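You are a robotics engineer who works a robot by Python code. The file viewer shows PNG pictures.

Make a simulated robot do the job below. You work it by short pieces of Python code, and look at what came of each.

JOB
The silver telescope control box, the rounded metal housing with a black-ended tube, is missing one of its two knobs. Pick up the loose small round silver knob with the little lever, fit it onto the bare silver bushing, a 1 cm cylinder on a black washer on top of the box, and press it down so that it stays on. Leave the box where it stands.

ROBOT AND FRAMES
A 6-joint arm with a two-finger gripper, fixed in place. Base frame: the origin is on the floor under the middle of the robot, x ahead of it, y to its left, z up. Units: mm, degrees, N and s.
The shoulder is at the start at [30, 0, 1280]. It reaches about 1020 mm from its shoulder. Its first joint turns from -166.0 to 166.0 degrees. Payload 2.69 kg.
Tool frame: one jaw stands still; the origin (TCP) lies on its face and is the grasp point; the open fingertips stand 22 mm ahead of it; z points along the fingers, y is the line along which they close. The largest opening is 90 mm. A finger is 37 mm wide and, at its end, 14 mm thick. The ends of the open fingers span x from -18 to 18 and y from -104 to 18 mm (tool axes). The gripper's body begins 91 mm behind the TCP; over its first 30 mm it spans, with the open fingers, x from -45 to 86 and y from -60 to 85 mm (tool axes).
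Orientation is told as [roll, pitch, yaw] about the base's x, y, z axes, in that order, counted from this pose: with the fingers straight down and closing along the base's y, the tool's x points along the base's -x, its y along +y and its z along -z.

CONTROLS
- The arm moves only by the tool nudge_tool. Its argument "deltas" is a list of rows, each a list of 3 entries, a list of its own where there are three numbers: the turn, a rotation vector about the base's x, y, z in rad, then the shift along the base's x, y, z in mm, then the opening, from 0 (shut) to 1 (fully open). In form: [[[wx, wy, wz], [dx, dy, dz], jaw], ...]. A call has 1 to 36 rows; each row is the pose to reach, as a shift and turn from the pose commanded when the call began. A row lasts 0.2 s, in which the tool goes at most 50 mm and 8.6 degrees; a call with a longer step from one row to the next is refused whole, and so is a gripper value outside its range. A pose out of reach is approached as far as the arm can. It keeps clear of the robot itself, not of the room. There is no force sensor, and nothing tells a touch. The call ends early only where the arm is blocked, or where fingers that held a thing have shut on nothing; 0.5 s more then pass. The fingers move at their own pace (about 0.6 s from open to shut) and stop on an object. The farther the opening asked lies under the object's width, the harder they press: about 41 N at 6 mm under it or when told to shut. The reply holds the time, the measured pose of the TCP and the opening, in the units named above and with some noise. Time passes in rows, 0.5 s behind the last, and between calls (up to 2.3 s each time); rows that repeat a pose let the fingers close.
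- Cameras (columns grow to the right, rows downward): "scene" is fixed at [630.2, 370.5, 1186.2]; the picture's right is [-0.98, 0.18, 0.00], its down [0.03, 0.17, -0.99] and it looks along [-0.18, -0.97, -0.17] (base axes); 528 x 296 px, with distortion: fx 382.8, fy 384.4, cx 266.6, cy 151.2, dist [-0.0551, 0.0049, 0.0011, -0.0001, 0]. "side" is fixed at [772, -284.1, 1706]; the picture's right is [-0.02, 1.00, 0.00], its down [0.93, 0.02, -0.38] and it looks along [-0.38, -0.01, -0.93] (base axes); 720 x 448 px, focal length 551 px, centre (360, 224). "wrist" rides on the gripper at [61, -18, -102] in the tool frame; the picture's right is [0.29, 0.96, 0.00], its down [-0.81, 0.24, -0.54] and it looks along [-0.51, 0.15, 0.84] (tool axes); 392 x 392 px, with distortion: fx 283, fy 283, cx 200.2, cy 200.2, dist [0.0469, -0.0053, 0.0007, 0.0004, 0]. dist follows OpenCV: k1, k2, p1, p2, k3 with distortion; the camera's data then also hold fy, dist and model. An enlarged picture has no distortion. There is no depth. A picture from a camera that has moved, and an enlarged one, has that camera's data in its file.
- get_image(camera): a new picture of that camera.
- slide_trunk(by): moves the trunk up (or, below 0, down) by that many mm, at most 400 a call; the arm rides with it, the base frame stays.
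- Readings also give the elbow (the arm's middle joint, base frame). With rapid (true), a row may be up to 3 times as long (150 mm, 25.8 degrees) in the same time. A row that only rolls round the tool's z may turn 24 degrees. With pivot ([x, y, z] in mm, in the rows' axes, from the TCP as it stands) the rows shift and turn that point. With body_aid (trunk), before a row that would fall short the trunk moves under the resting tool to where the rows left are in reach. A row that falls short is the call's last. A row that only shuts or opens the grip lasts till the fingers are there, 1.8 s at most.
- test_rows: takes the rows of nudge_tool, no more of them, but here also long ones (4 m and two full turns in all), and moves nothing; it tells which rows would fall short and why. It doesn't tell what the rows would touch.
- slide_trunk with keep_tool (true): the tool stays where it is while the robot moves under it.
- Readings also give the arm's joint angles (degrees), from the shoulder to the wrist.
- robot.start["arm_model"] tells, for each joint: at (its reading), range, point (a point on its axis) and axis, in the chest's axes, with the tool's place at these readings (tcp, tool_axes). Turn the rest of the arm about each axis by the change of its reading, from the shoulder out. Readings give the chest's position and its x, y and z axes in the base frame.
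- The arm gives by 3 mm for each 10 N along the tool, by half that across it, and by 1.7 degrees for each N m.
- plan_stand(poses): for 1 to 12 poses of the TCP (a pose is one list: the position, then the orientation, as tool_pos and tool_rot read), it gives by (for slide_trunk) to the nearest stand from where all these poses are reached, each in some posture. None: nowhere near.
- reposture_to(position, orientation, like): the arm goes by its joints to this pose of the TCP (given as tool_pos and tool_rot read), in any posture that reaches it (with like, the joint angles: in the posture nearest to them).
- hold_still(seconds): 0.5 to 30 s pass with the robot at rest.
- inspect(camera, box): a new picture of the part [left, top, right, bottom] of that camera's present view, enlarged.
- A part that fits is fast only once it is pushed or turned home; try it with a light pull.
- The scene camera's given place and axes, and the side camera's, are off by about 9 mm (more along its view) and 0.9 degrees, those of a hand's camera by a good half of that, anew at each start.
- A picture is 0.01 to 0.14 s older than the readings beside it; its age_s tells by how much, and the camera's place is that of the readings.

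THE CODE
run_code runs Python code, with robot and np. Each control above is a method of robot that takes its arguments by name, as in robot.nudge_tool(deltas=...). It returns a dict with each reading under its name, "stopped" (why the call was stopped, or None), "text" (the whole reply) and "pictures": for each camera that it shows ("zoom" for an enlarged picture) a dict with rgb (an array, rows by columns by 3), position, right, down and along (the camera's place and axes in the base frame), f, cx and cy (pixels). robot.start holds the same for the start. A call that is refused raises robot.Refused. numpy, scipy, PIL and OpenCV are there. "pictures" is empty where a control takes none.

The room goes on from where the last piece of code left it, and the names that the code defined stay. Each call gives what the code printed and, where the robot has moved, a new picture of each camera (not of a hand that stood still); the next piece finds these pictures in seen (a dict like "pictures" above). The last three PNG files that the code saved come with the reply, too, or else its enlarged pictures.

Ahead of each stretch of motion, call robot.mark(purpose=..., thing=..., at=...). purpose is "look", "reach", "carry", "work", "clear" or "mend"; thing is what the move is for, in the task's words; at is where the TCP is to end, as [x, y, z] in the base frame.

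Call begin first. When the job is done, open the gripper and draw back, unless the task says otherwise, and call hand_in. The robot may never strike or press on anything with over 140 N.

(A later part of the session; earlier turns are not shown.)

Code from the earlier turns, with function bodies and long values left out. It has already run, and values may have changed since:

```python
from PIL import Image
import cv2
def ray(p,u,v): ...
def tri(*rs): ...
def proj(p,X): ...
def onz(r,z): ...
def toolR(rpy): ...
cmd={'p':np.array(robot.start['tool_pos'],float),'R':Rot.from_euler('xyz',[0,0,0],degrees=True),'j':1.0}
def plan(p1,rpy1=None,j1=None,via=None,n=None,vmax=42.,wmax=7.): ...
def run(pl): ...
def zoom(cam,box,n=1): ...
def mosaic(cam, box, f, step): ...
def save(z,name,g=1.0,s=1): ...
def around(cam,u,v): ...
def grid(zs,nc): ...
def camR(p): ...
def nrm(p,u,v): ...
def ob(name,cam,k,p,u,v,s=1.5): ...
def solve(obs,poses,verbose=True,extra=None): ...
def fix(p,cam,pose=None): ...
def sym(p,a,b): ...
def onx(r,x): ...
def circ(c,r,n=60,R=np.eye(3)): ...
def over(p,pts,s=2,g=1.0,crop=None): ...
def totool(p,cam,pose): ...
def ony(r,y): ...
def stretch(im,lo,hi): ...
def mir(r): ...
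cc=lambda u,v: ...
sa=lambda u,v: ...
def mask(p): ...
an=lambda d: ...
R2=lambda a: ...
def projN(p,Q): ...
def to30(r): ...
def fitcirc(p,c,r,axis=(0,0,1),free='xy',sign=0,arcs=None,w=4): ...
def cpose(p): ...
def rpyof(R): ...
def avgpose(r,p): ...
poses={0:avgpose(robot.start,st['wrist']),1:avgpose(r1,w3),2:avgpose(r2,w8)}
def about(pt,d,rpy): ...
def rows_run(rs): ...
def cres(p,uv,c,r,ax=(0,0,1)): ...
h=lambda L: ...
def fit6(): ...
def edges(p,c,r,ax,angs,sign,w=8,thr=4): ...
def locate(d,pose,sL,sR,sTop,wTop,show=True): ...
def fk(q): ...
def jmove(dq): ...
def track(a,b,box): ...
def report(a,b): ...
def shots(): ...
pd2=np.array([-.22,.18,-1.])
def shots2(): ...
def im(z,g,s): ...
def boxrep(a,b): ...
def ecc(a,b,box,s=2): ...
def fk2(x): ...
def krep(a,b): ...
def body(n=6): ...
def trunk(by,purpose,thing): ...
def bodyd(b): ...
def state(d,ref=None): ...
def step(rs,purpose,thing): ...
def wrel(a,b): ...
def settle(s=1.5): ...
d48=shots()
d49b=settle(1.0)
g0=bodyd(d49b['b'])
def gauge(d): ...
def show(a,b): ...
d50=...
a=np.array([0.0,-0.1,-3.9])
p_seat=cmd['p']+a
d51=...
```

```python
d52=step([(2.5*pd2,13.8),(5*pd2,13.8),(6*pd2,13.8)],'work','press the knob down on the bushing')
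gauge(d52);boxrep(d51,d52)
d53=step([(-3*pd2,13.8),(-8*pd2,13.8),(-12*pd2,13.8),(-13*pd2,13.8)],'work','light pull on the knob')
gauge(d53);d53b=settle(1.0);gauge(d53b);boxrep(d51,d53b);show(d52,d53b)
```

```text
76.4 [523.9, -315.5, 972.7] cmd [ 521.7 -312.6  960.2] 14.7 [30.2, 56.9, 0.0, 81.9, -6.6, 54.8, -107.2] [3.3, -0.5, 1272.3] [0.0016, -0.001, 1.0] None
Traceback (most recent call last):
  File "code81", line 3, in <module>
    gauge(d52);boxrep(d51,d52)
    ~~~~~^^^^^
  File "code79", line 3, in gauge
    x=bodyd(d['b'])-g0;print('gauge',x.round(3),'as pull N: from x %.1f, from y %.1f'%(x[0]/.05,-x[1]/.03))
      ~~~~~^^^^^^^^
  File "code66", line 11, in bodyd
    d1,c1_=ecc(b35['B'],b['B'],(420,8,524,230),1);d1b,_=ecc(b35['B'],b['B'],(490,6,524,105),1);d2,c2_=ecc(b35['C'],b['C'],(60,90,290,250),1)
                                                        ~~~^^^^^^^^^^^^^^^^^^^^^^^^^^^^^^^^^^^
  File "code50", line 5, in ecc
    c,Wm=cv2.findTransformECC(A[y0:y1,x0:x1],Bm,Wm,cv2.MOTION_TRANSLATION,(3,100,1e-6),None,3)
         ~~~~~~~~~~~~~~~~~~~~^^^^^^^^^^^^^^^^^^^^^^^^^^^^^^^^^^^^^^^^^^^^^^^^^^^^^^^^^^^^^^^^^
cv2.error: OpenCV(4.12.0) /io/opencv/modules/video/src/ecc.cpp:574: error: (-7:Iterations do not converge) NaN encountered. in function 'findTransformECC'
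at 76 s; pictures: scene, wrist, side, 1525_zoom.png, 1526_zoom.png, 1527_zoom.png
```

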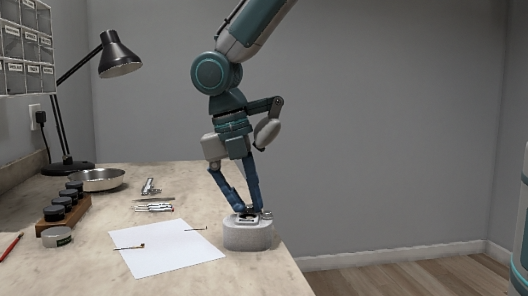

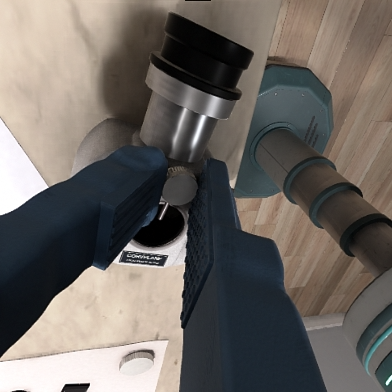

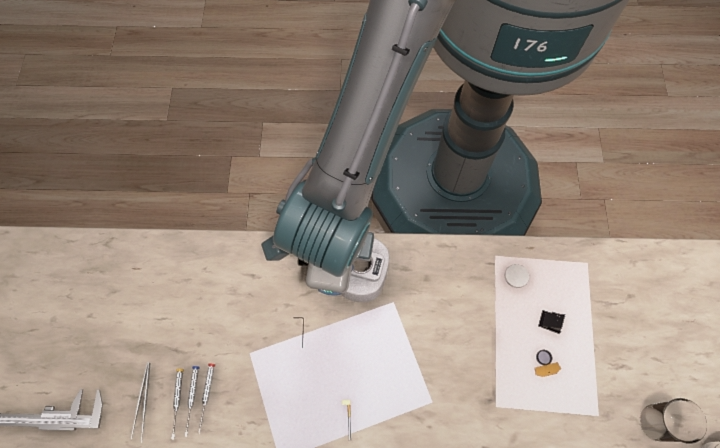

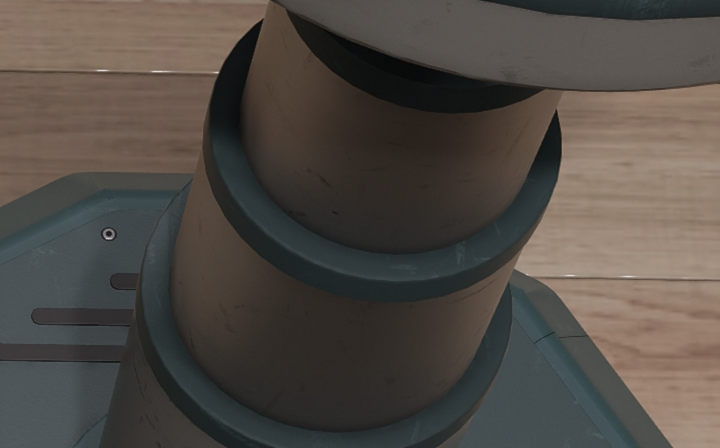

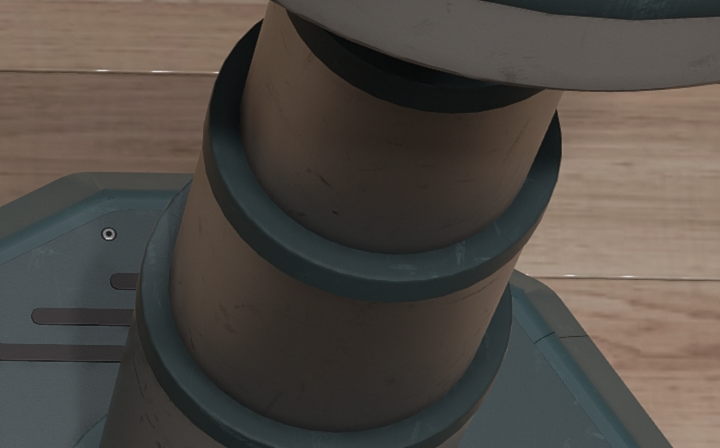

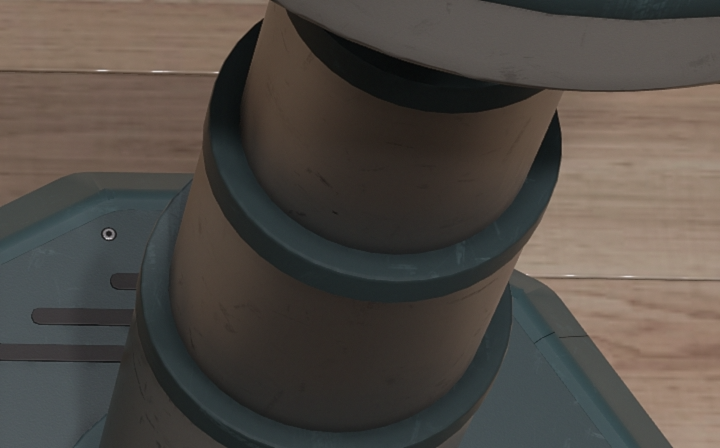

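```python
import inspect as _i
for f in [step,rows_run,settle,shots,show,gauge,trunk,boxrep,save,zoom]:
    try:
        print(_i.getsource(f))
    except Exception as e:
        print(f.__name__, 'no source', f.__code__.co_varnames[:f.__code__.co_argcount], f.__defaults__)
print(cmd, p_seat, pd2)
d53=shots()
save(d53['S2'],'a.png',scale=2); save(d53['W'],'b.png'); save(d53['S'],'c.png')
```

```text
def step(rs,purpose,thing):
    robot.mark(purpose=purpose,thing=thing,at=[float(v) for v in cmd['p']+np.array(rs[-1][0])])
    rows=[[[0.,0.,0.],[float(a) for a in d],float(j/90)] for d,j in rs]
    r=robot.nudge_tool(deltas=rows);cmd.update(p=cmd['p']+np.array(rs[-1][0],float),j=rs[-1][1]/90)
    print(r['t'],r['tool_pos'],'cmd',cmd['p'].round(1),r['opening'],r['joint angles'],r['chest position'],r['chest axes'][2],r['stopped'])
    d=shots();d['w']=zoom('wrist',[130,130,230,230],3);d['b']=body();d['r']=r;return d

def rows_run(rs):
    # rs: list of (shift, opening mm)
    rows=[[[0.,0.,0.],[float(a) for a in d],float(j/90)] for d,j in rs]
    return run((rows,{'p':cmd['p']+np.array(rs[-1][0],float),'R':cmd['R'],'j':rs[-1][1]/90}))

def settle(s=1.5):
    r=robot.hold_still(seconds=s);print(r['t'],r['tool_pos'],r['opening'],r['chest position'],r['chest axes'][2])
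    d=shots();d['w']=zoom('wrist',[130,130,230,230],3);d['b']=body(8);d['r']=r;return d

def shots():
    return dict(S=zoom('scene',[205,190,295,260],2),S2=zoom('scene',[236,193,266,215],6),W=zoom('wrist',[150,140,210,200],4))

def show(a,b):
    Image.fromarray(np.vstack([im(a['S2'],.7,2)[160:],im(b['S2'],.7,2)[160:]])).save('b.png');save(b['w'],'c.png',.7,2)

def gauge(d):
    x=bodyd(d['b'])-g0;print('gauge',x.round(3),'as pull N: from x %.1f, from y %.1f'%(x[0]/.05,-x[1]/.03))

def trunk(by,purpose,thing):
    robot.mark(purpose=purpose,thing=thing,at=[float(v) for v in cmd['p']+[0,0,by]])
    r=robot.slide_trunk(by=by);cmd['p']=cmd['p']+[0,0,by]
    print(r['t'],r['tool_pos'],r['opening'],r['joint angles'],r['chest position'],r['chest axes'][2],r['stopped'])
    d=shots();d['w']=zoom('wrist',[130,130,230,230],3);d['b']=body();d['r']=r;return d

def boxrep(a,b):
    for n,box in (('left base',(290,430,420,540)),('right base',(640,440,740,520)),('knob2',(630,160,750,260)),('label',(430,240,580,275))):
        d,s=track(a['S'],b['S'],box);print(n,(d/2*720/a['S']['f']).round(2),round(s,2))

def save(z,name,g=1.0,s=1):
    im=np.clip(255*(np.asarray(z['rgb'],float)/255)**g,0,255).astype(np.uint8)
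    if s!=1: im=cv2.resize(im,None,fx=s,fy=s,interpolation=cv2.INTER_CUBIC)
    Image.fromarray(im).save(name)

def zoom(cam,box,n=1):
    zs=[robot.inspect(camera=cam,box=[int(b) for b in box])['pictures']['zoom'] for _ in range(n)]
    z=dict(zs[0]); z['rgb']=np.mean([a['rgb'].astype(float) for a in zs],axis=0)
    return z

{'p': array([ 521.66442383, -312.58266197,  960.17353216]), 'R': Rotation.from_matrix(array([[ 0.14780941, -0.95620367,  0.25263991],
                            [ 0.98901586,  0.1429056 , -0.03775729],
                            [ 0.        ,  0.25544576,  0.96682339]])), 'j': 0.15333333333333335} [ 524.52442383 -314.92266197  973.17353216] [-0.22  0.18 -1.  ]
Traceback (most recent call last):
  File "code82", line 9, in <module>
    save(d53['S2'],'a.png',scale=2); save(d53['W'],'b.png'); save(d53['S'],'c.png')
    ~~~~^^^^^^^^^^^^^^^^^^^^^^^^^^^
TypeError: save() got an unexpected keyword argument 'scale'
at 76 s; pictures: 1538_zoom.png, 1539_zoom.png, 1540_zoom.png
```

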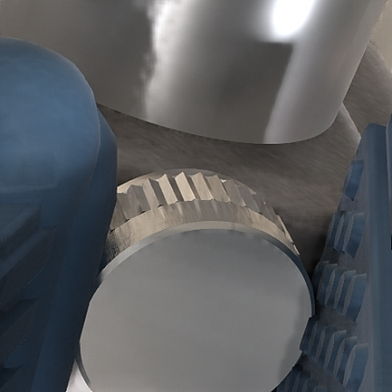

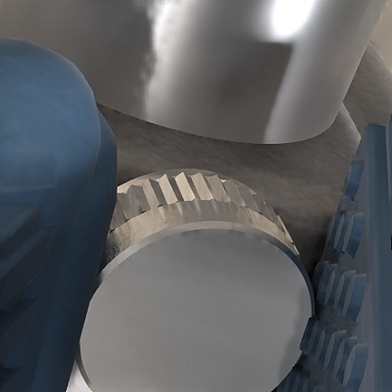

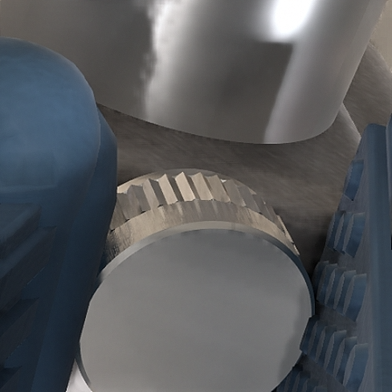

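```python
save(d53['S2'],'a.png',.7,2); save(d53['S'],'b.png',.7,2); save(zoom('wrist',[100,100,260,260],2),'c.png',.7,2)
```

```text
at 76 s; pictures: a.png, b.png, c.png
```

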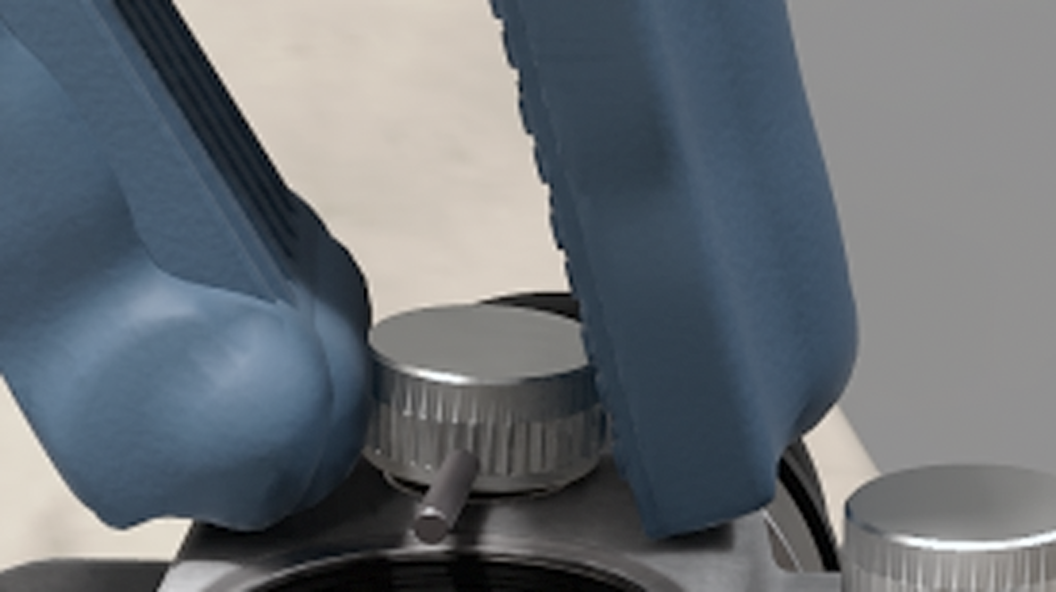

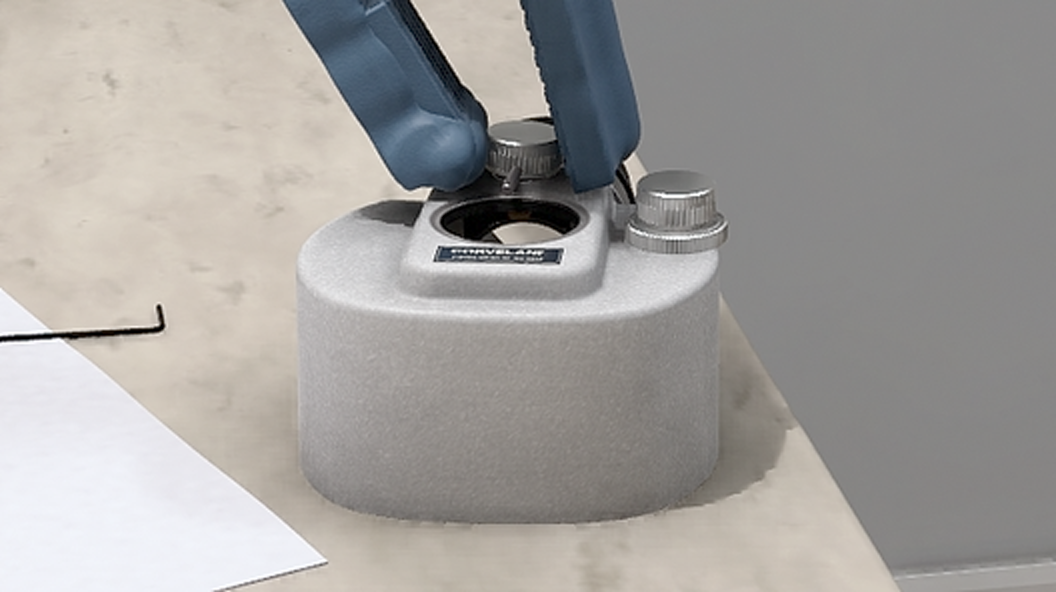

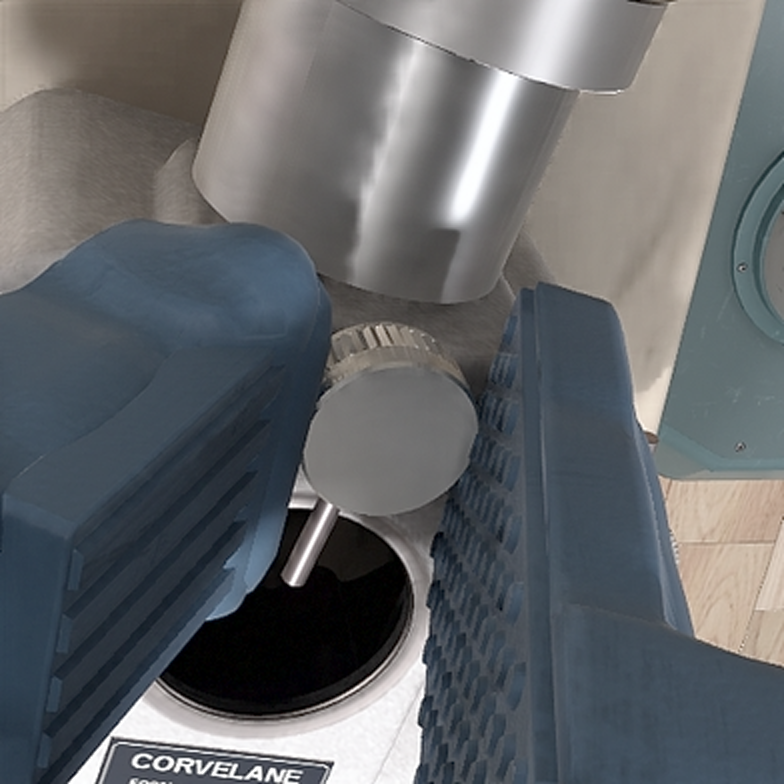

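```python
d54=step([(-3*pd2,13.8),(-8*pd2,13.8),(-12*pd2,13.8),(-13*pd2,13.8)],'work','knob on the bushing')
d55=settle(1.0)
try: gauge(d55)
except Exception as e: print('gauge fail',e)
show(d53,d55)
try: boxrep(d53,d55)
except Exception as e: print(e)
```

```text
77.6 [525.9, -314.0, 973.4] cmd [ 524.5 -314.9  973.2] 15.2 [30.2, 56.7, 0.0, 82.0, -6.6, 55.2, -107.2] [4.2, -1.3, 1272.0] [0.0036, -0.0018, 1.0] None
78.6 [526.2, -313.9, 973.9] 15.2 [4.1, -1.4, 1272.1] [0.0034, -0.0018, 1.0]
torso shift [-0.052 -0.043 -1.54 ] [-0.06  0.05  0.03 -0.06] [-0.5   4.42] [-0.53  4.59] [-1.72  3.72]
gauge [-0.028 -0.022  0.   ] as pull N: from x -0.6, from y 0.7
left base [0.78 0.78] 0.96
right base [0.33 0.11] 0.98
knob2 [-0.89  0.33] 0.93
label [-0.67  0.33] 0.97
at 79 s; pictures: scene, wrist, side, b.png, c.png
```

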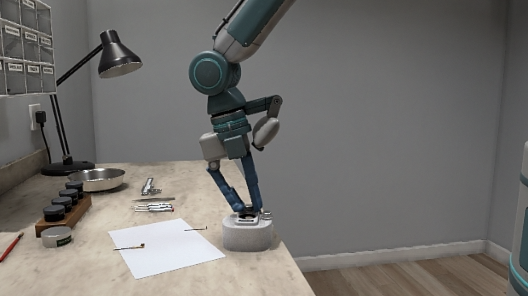

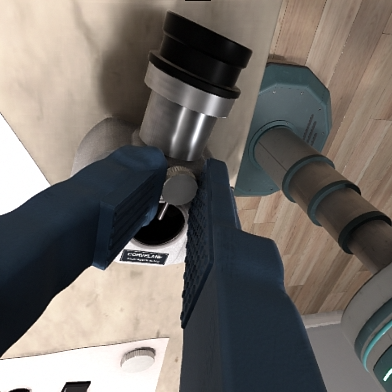

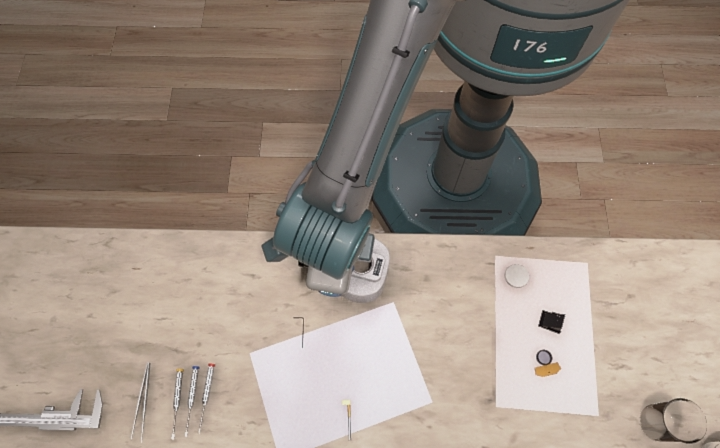

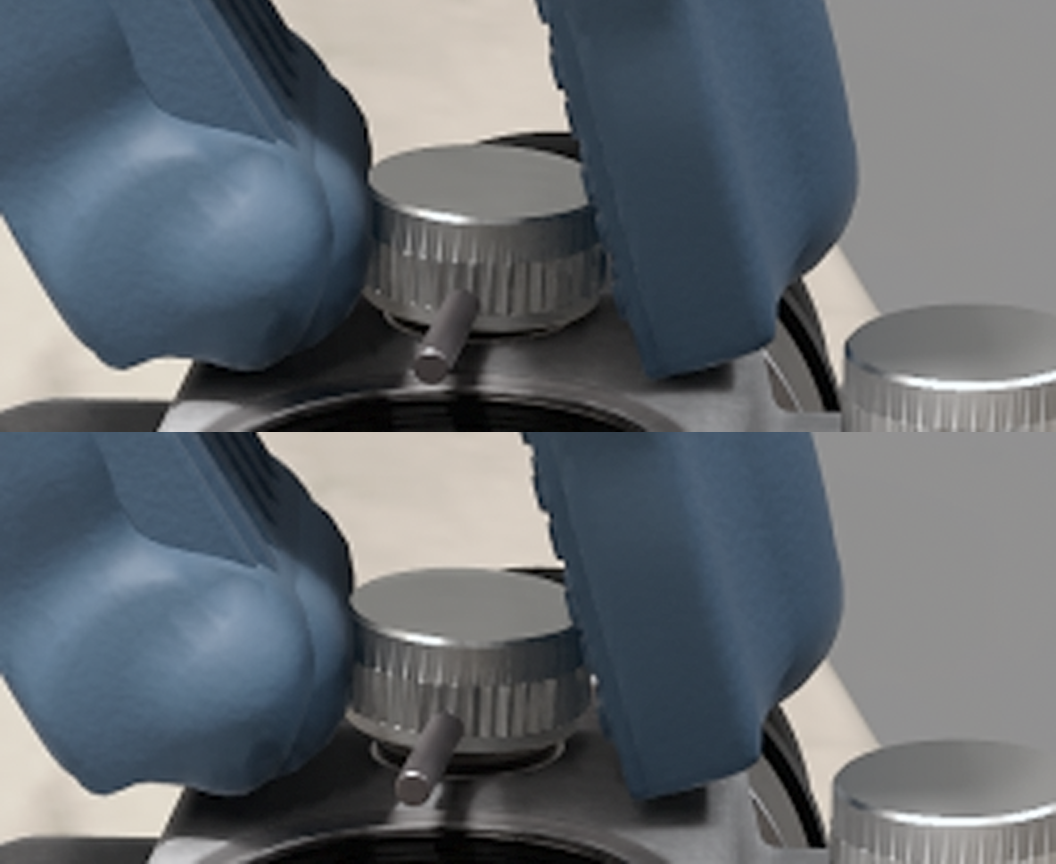

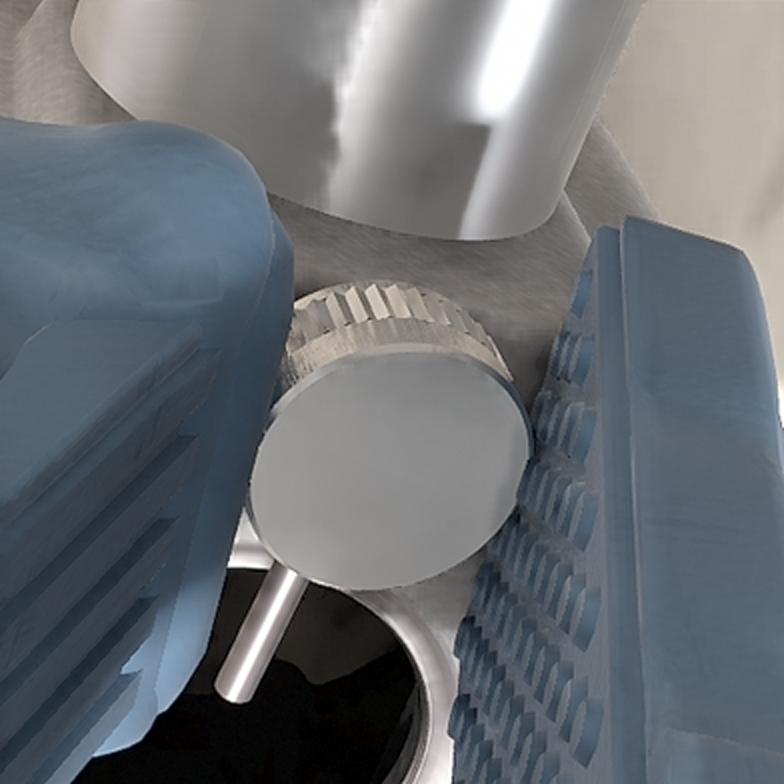

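```python
d56=step([(np.array([0,0,1.5]),13.8)],'work','knob on the bushing (light pull)')
d57=settle(0.8)
try: gauge(d57)
except Exception as e: print('gauge fail',e)
show(d55,d57)
try: boxrep(d55,d57)
except Exception as e: print(e)
```

```text
79.1 [524.8, -313.4, 975.7] cmd [ 524.5 -314.9  974.7] 15.2 [30.2, 56.5, 0.0, 82.1, -6.6, 55.2, -107.3] [4.1, -1.3, 1272.1] [0.0035, -0.0017, 1.0] None
79.9 [524.8, -313.4, 975.6] 15.2 [4.2, -1.3, 1272.1] [0.0035, -0.0017, 1.0]
torso shift [ 0.049  0.042 -1.544] [-0.07  0.06  0.03 -0.07] [-0.53  4.58] [-0.56  4.72] [-1.38  4.05]
gauge [ 0.073  0.063 -0.004] as pull N: from x 1.5, from y -2.1
left base [-0.11 -0.22] 0.99
right base [-0.11 -0.11] 0.99
knob2 [0.22 0.  ] 0.94
label [ 0.   -0.11] 0.95
at 80 s; pictures: scene, wrist, side, b.png, c.png
```

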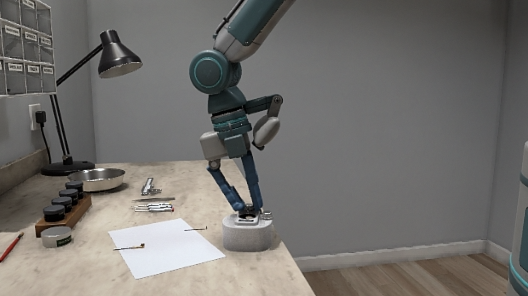

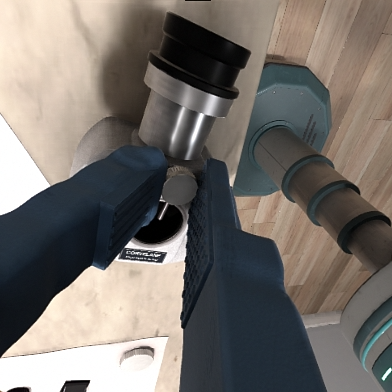

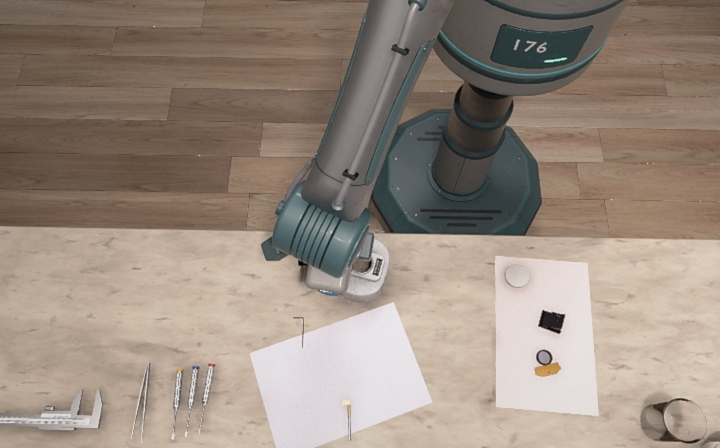

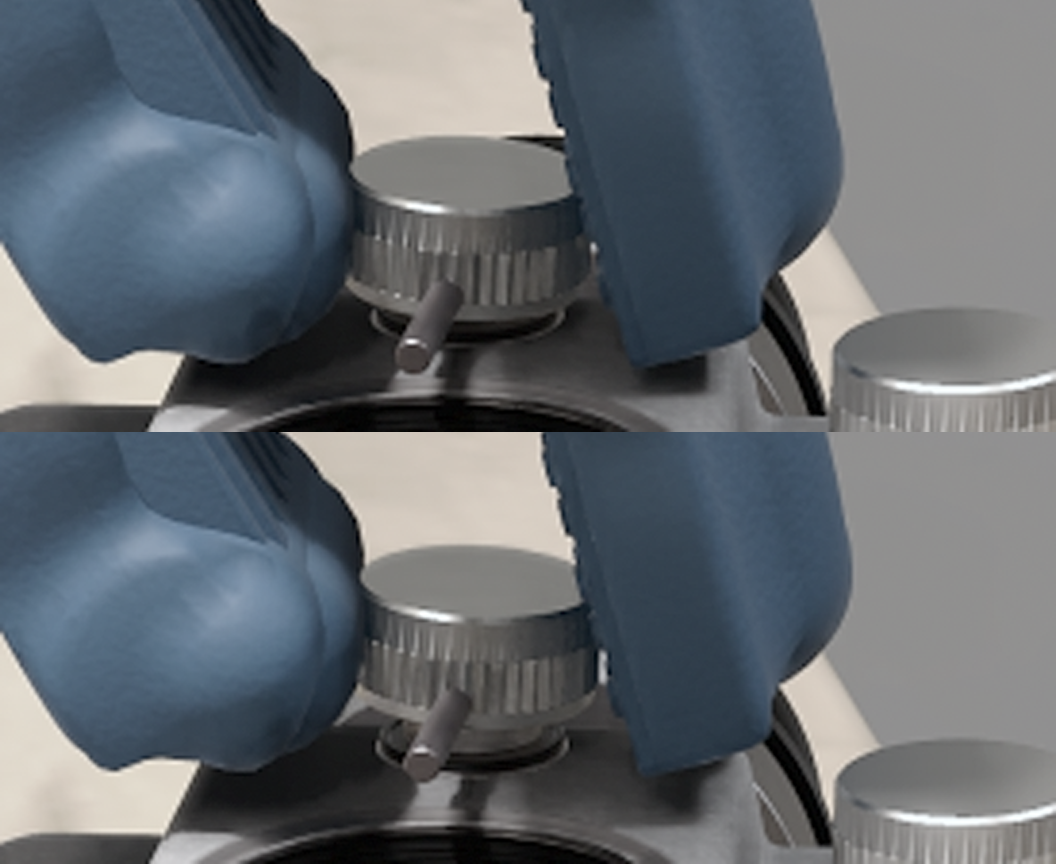

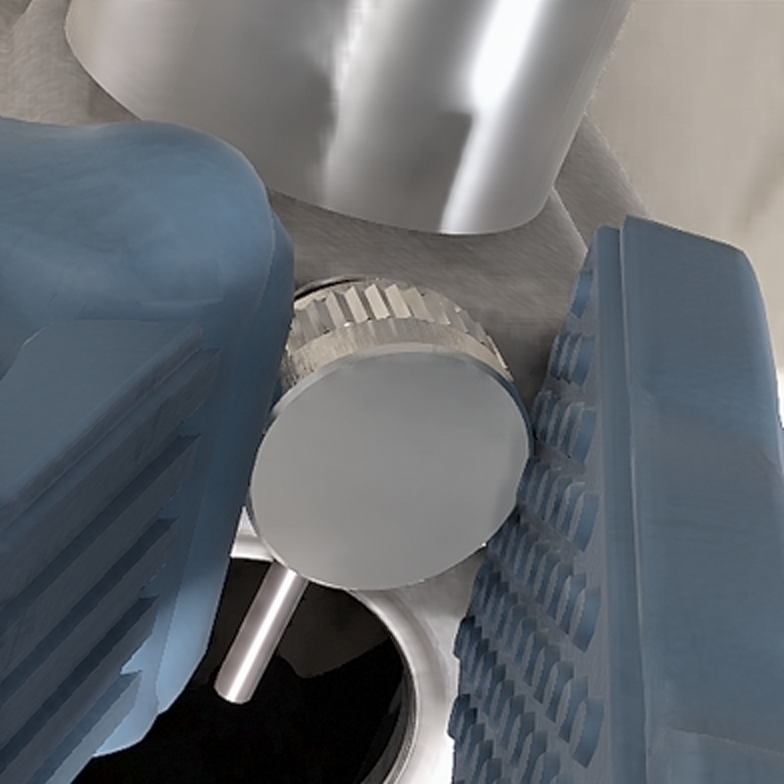

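```python
G=dict(globals())
L=[(k,v) for k,v in G.items() if isinstance(v,dict) and 'S2' in v]
def tile(names,fn,cols=4):
    ims=[]
    for n in names:
        a=im(G[n]['S2'],.7,1)[80:296,90:460].copy()
        cv2.putText(a,n,(5,18),cv2.FONT_HERSHEY_SIMPLEX,.6,(255,0,0),2)
        a[149-80,::6]=(255,0,0)
        ims.append(a)
    while len(ims)%cols: ims.append(ims[0]*0)
    Image.fromarray(np.vstack([np.hstack(ims[i:i+cols]) for i in range(0,len(ims),cols)])).save(fn)
names=[k for k,v in L]
tile(names[:20],'a.png');tile(names[20:40],'b.png');tile(names[40:],'c.png')
```

```text
at 80 s; pictures: a.png, b.png, c.png
```

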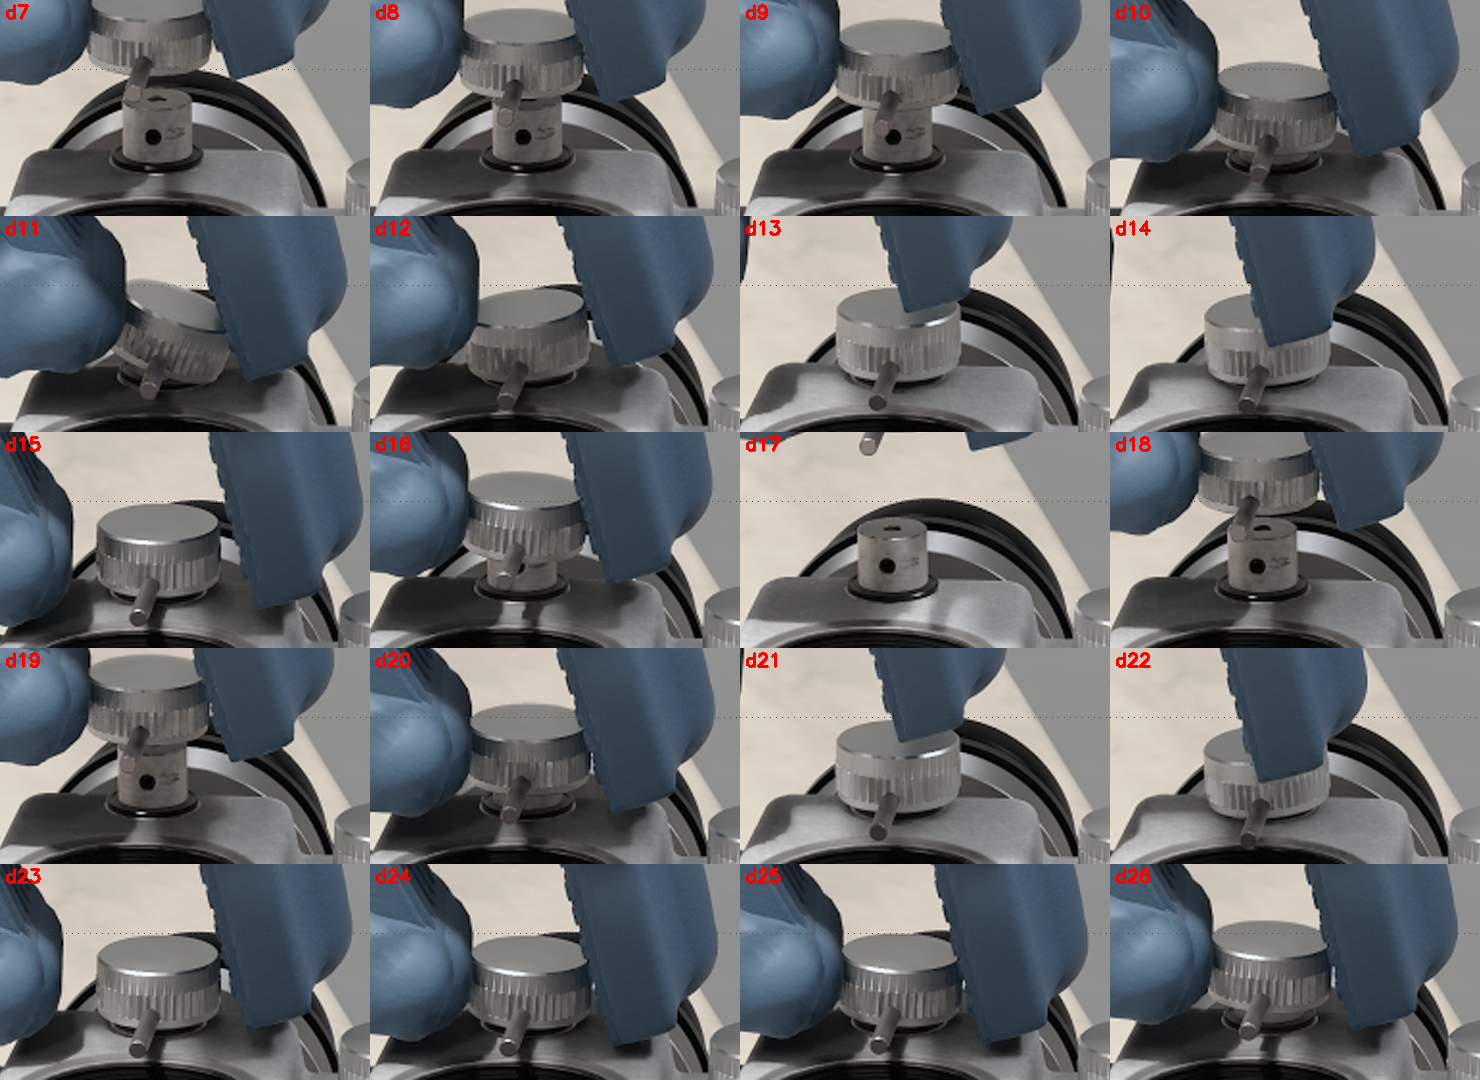

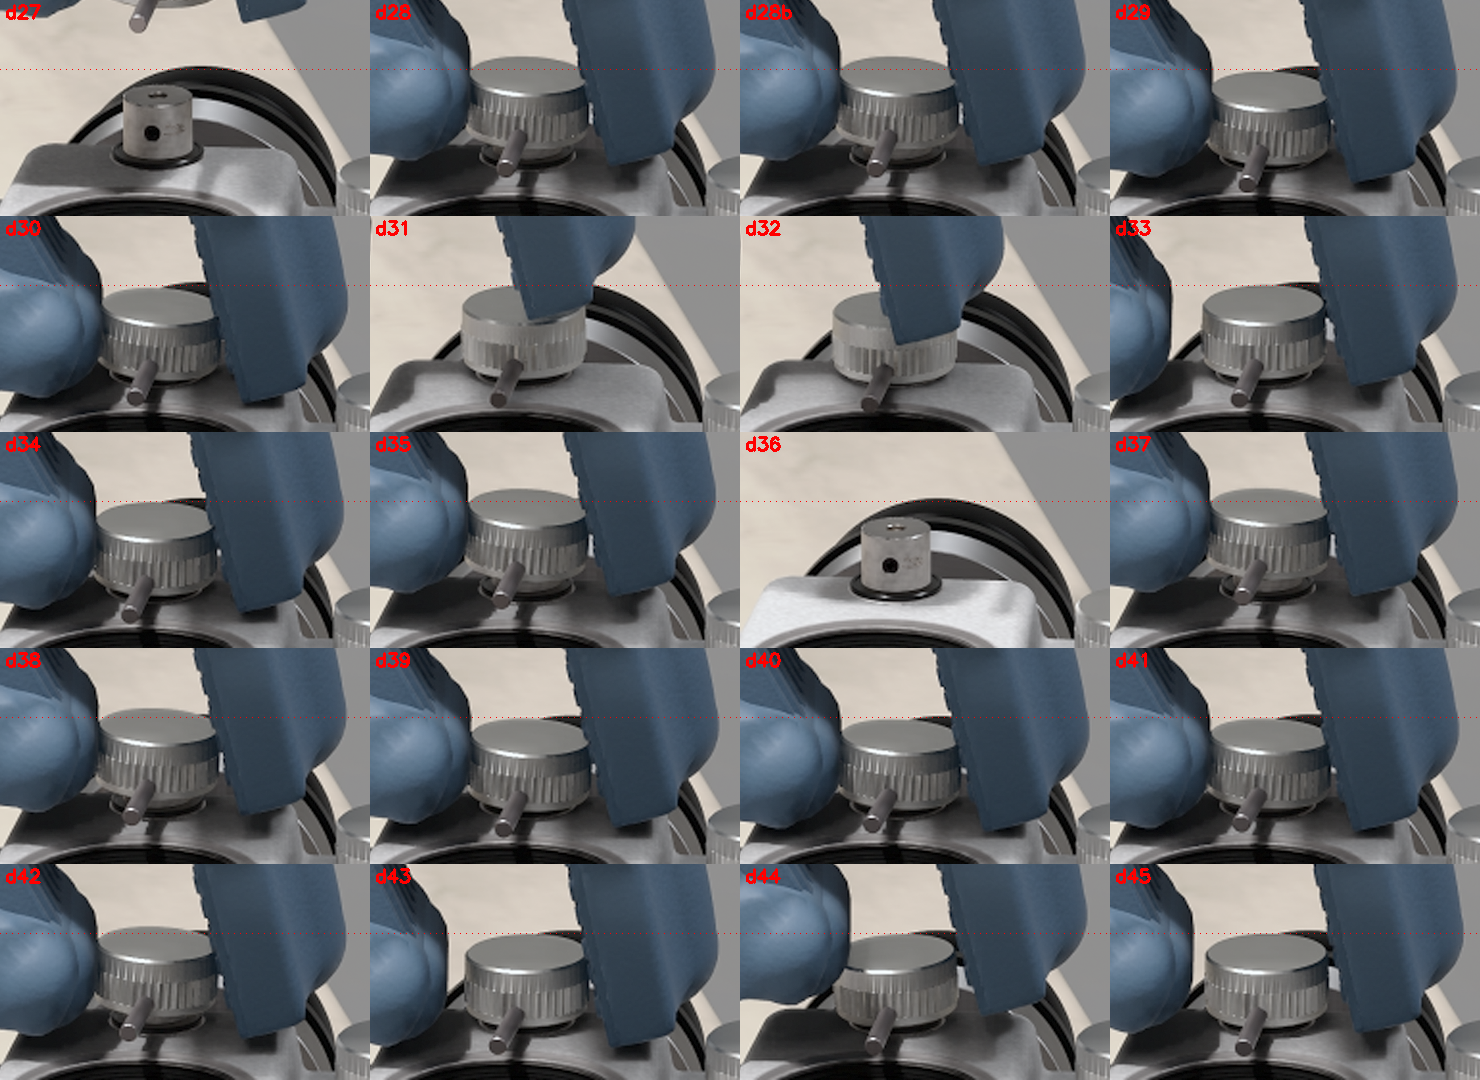

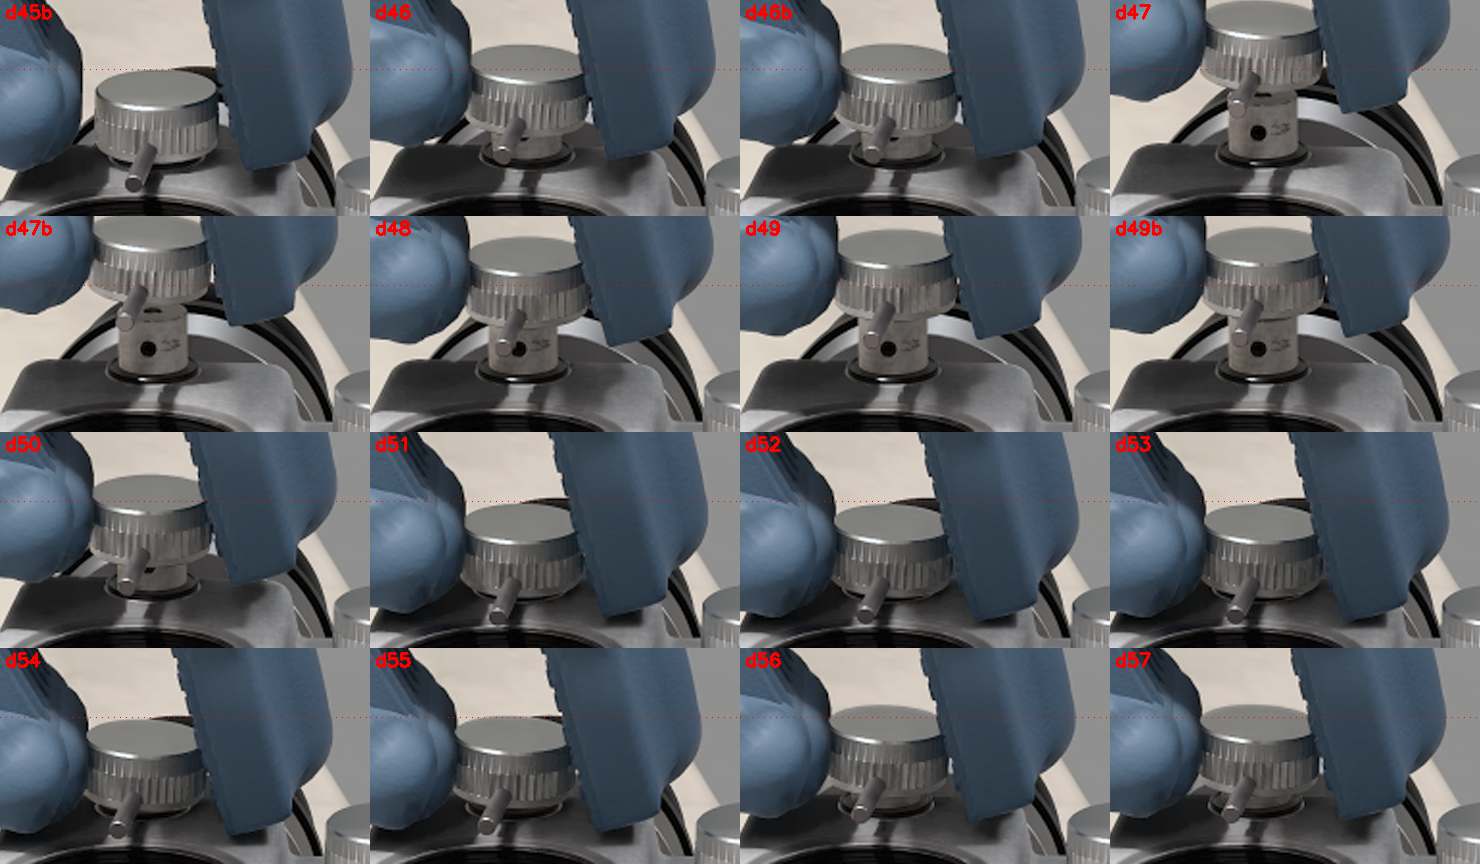

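```python
def tile2(names,fn,cols=3,s=3,box=(165,130,325,290)):
    ims=[]
    for n in names:
        a=im(G[n]['S2'],.7,s)[box[1]*s:box[3]*s,box[0]*s:box[2]*s].copy()
        cv2.putText(a,n,(5,18),cv2.FONT_HERSHEY_SIMPLEX,.6,(255,0,0),2)
        for v in range(box[1],box[3],20): a[(v-box[1])*s,::8]=(255,0,0)
        ims.append(a)
    while len(ims)%cols: ims.append(ims[0]*0)
    Image.fromarray(np.vstack([np.hstack(ims[i:i+cols]) for i in range(0,len(ims),cols)])).save(fn)
tile2(['d13','d14','d17','d21','d22','d27'],'a.png');tile2(['d31','d32','d36','d45b','d51','d53'],'b.png')
```

```text
at 80 s; pictures: a.png, b.png
```

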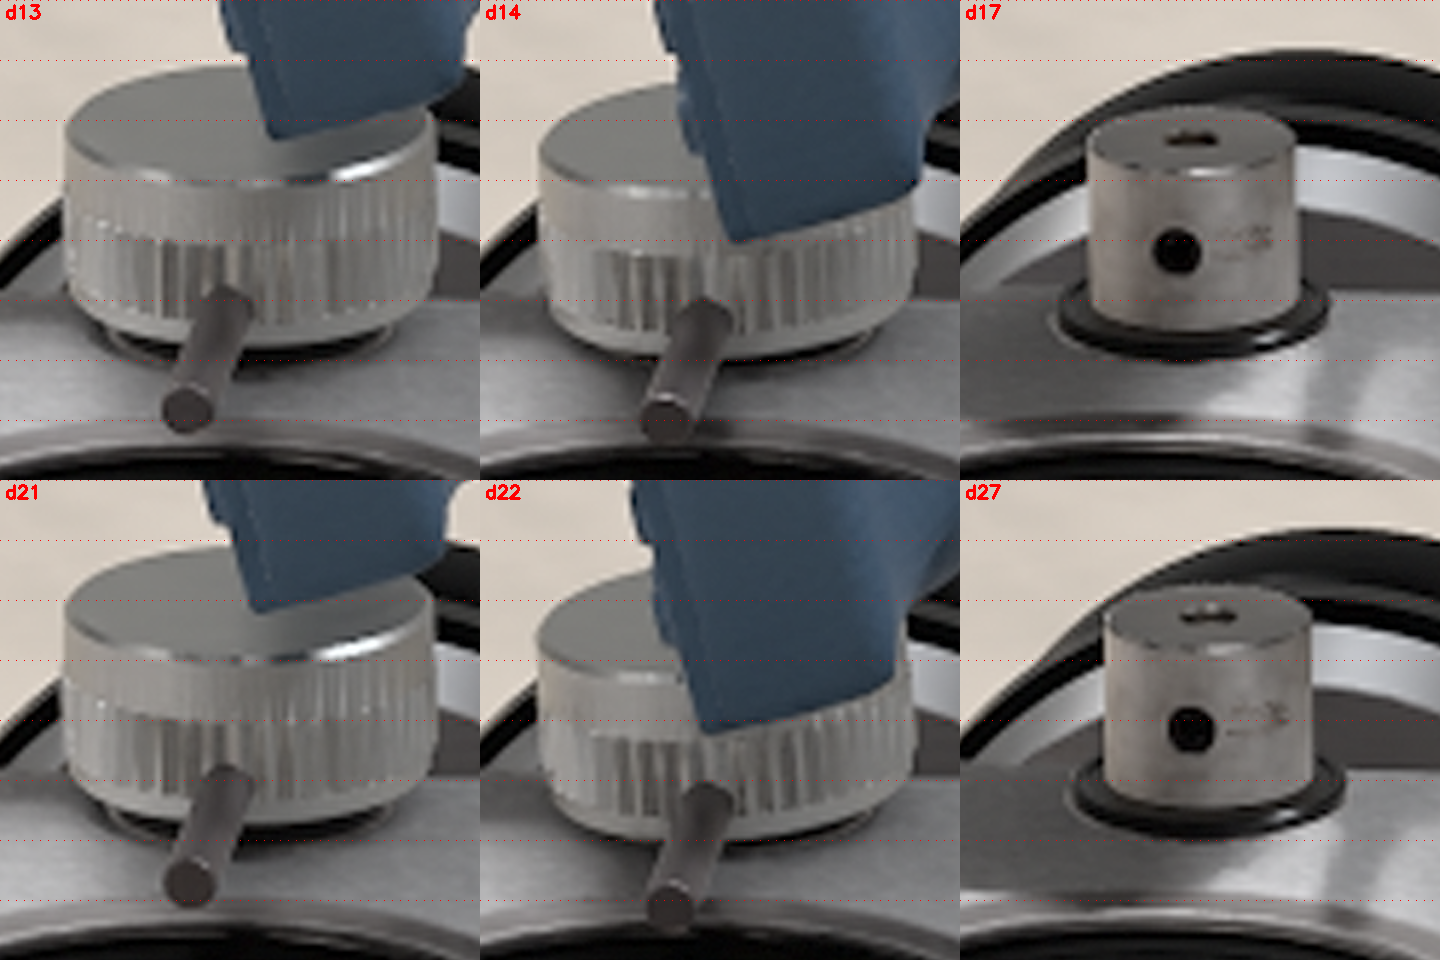

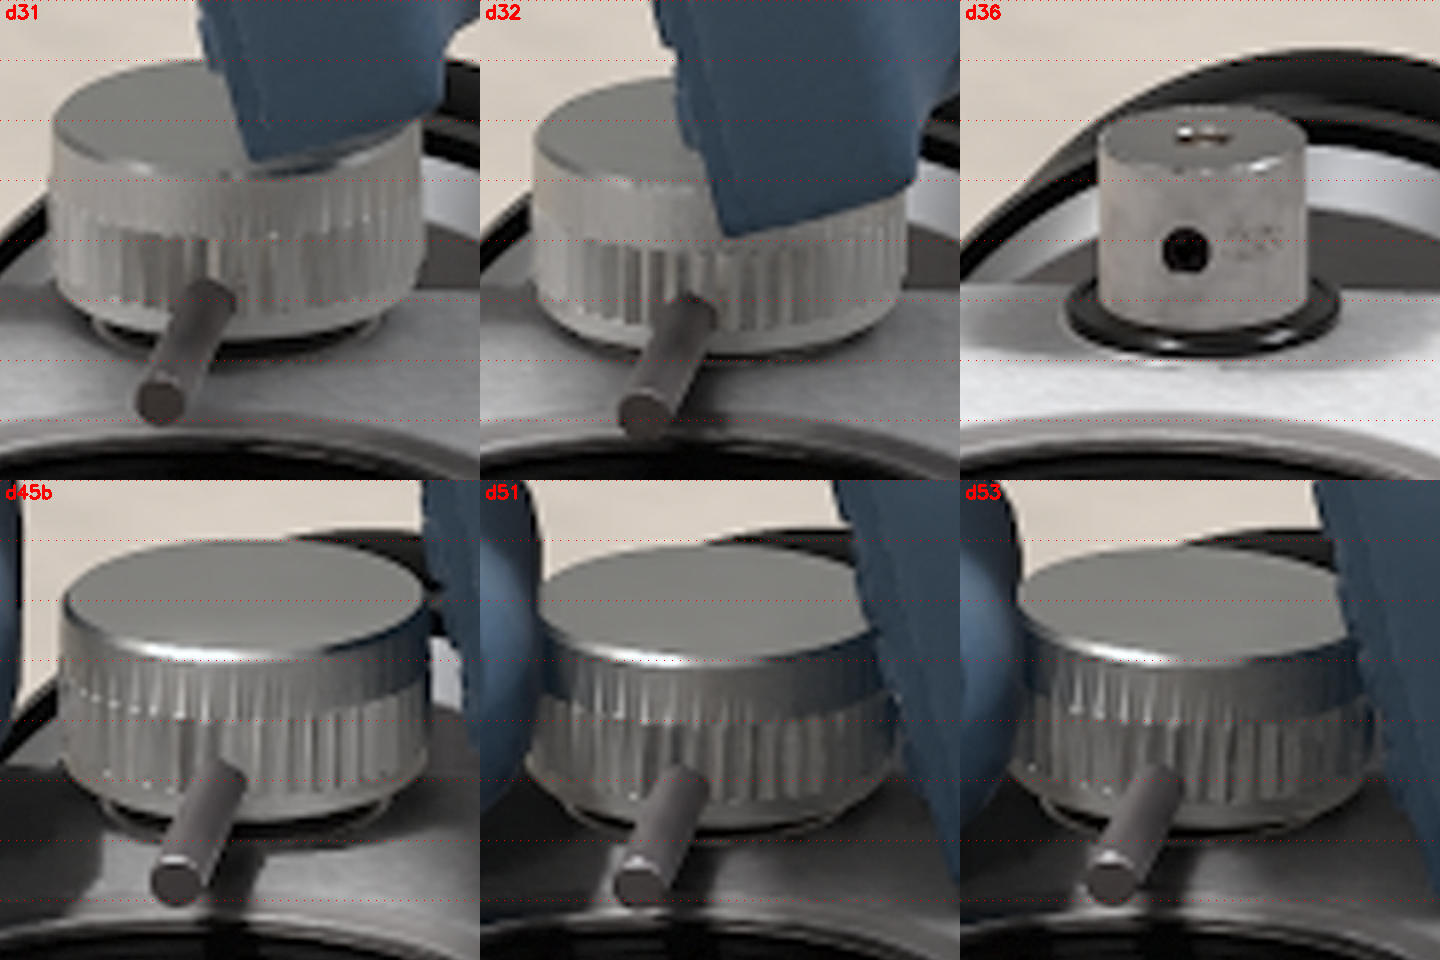

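```python
tile2(['d13','d15','d21','d23','d31','d33'],'a.png',cols=2,s=4,box=(170,140,320,280));tile2(['d43','d44','d45','d45b','d12','d11'],'b.png',cols=2,s=4,box=(170,140,320,280))
```

```text
at 80 s; pictures: a.png, b.png
```

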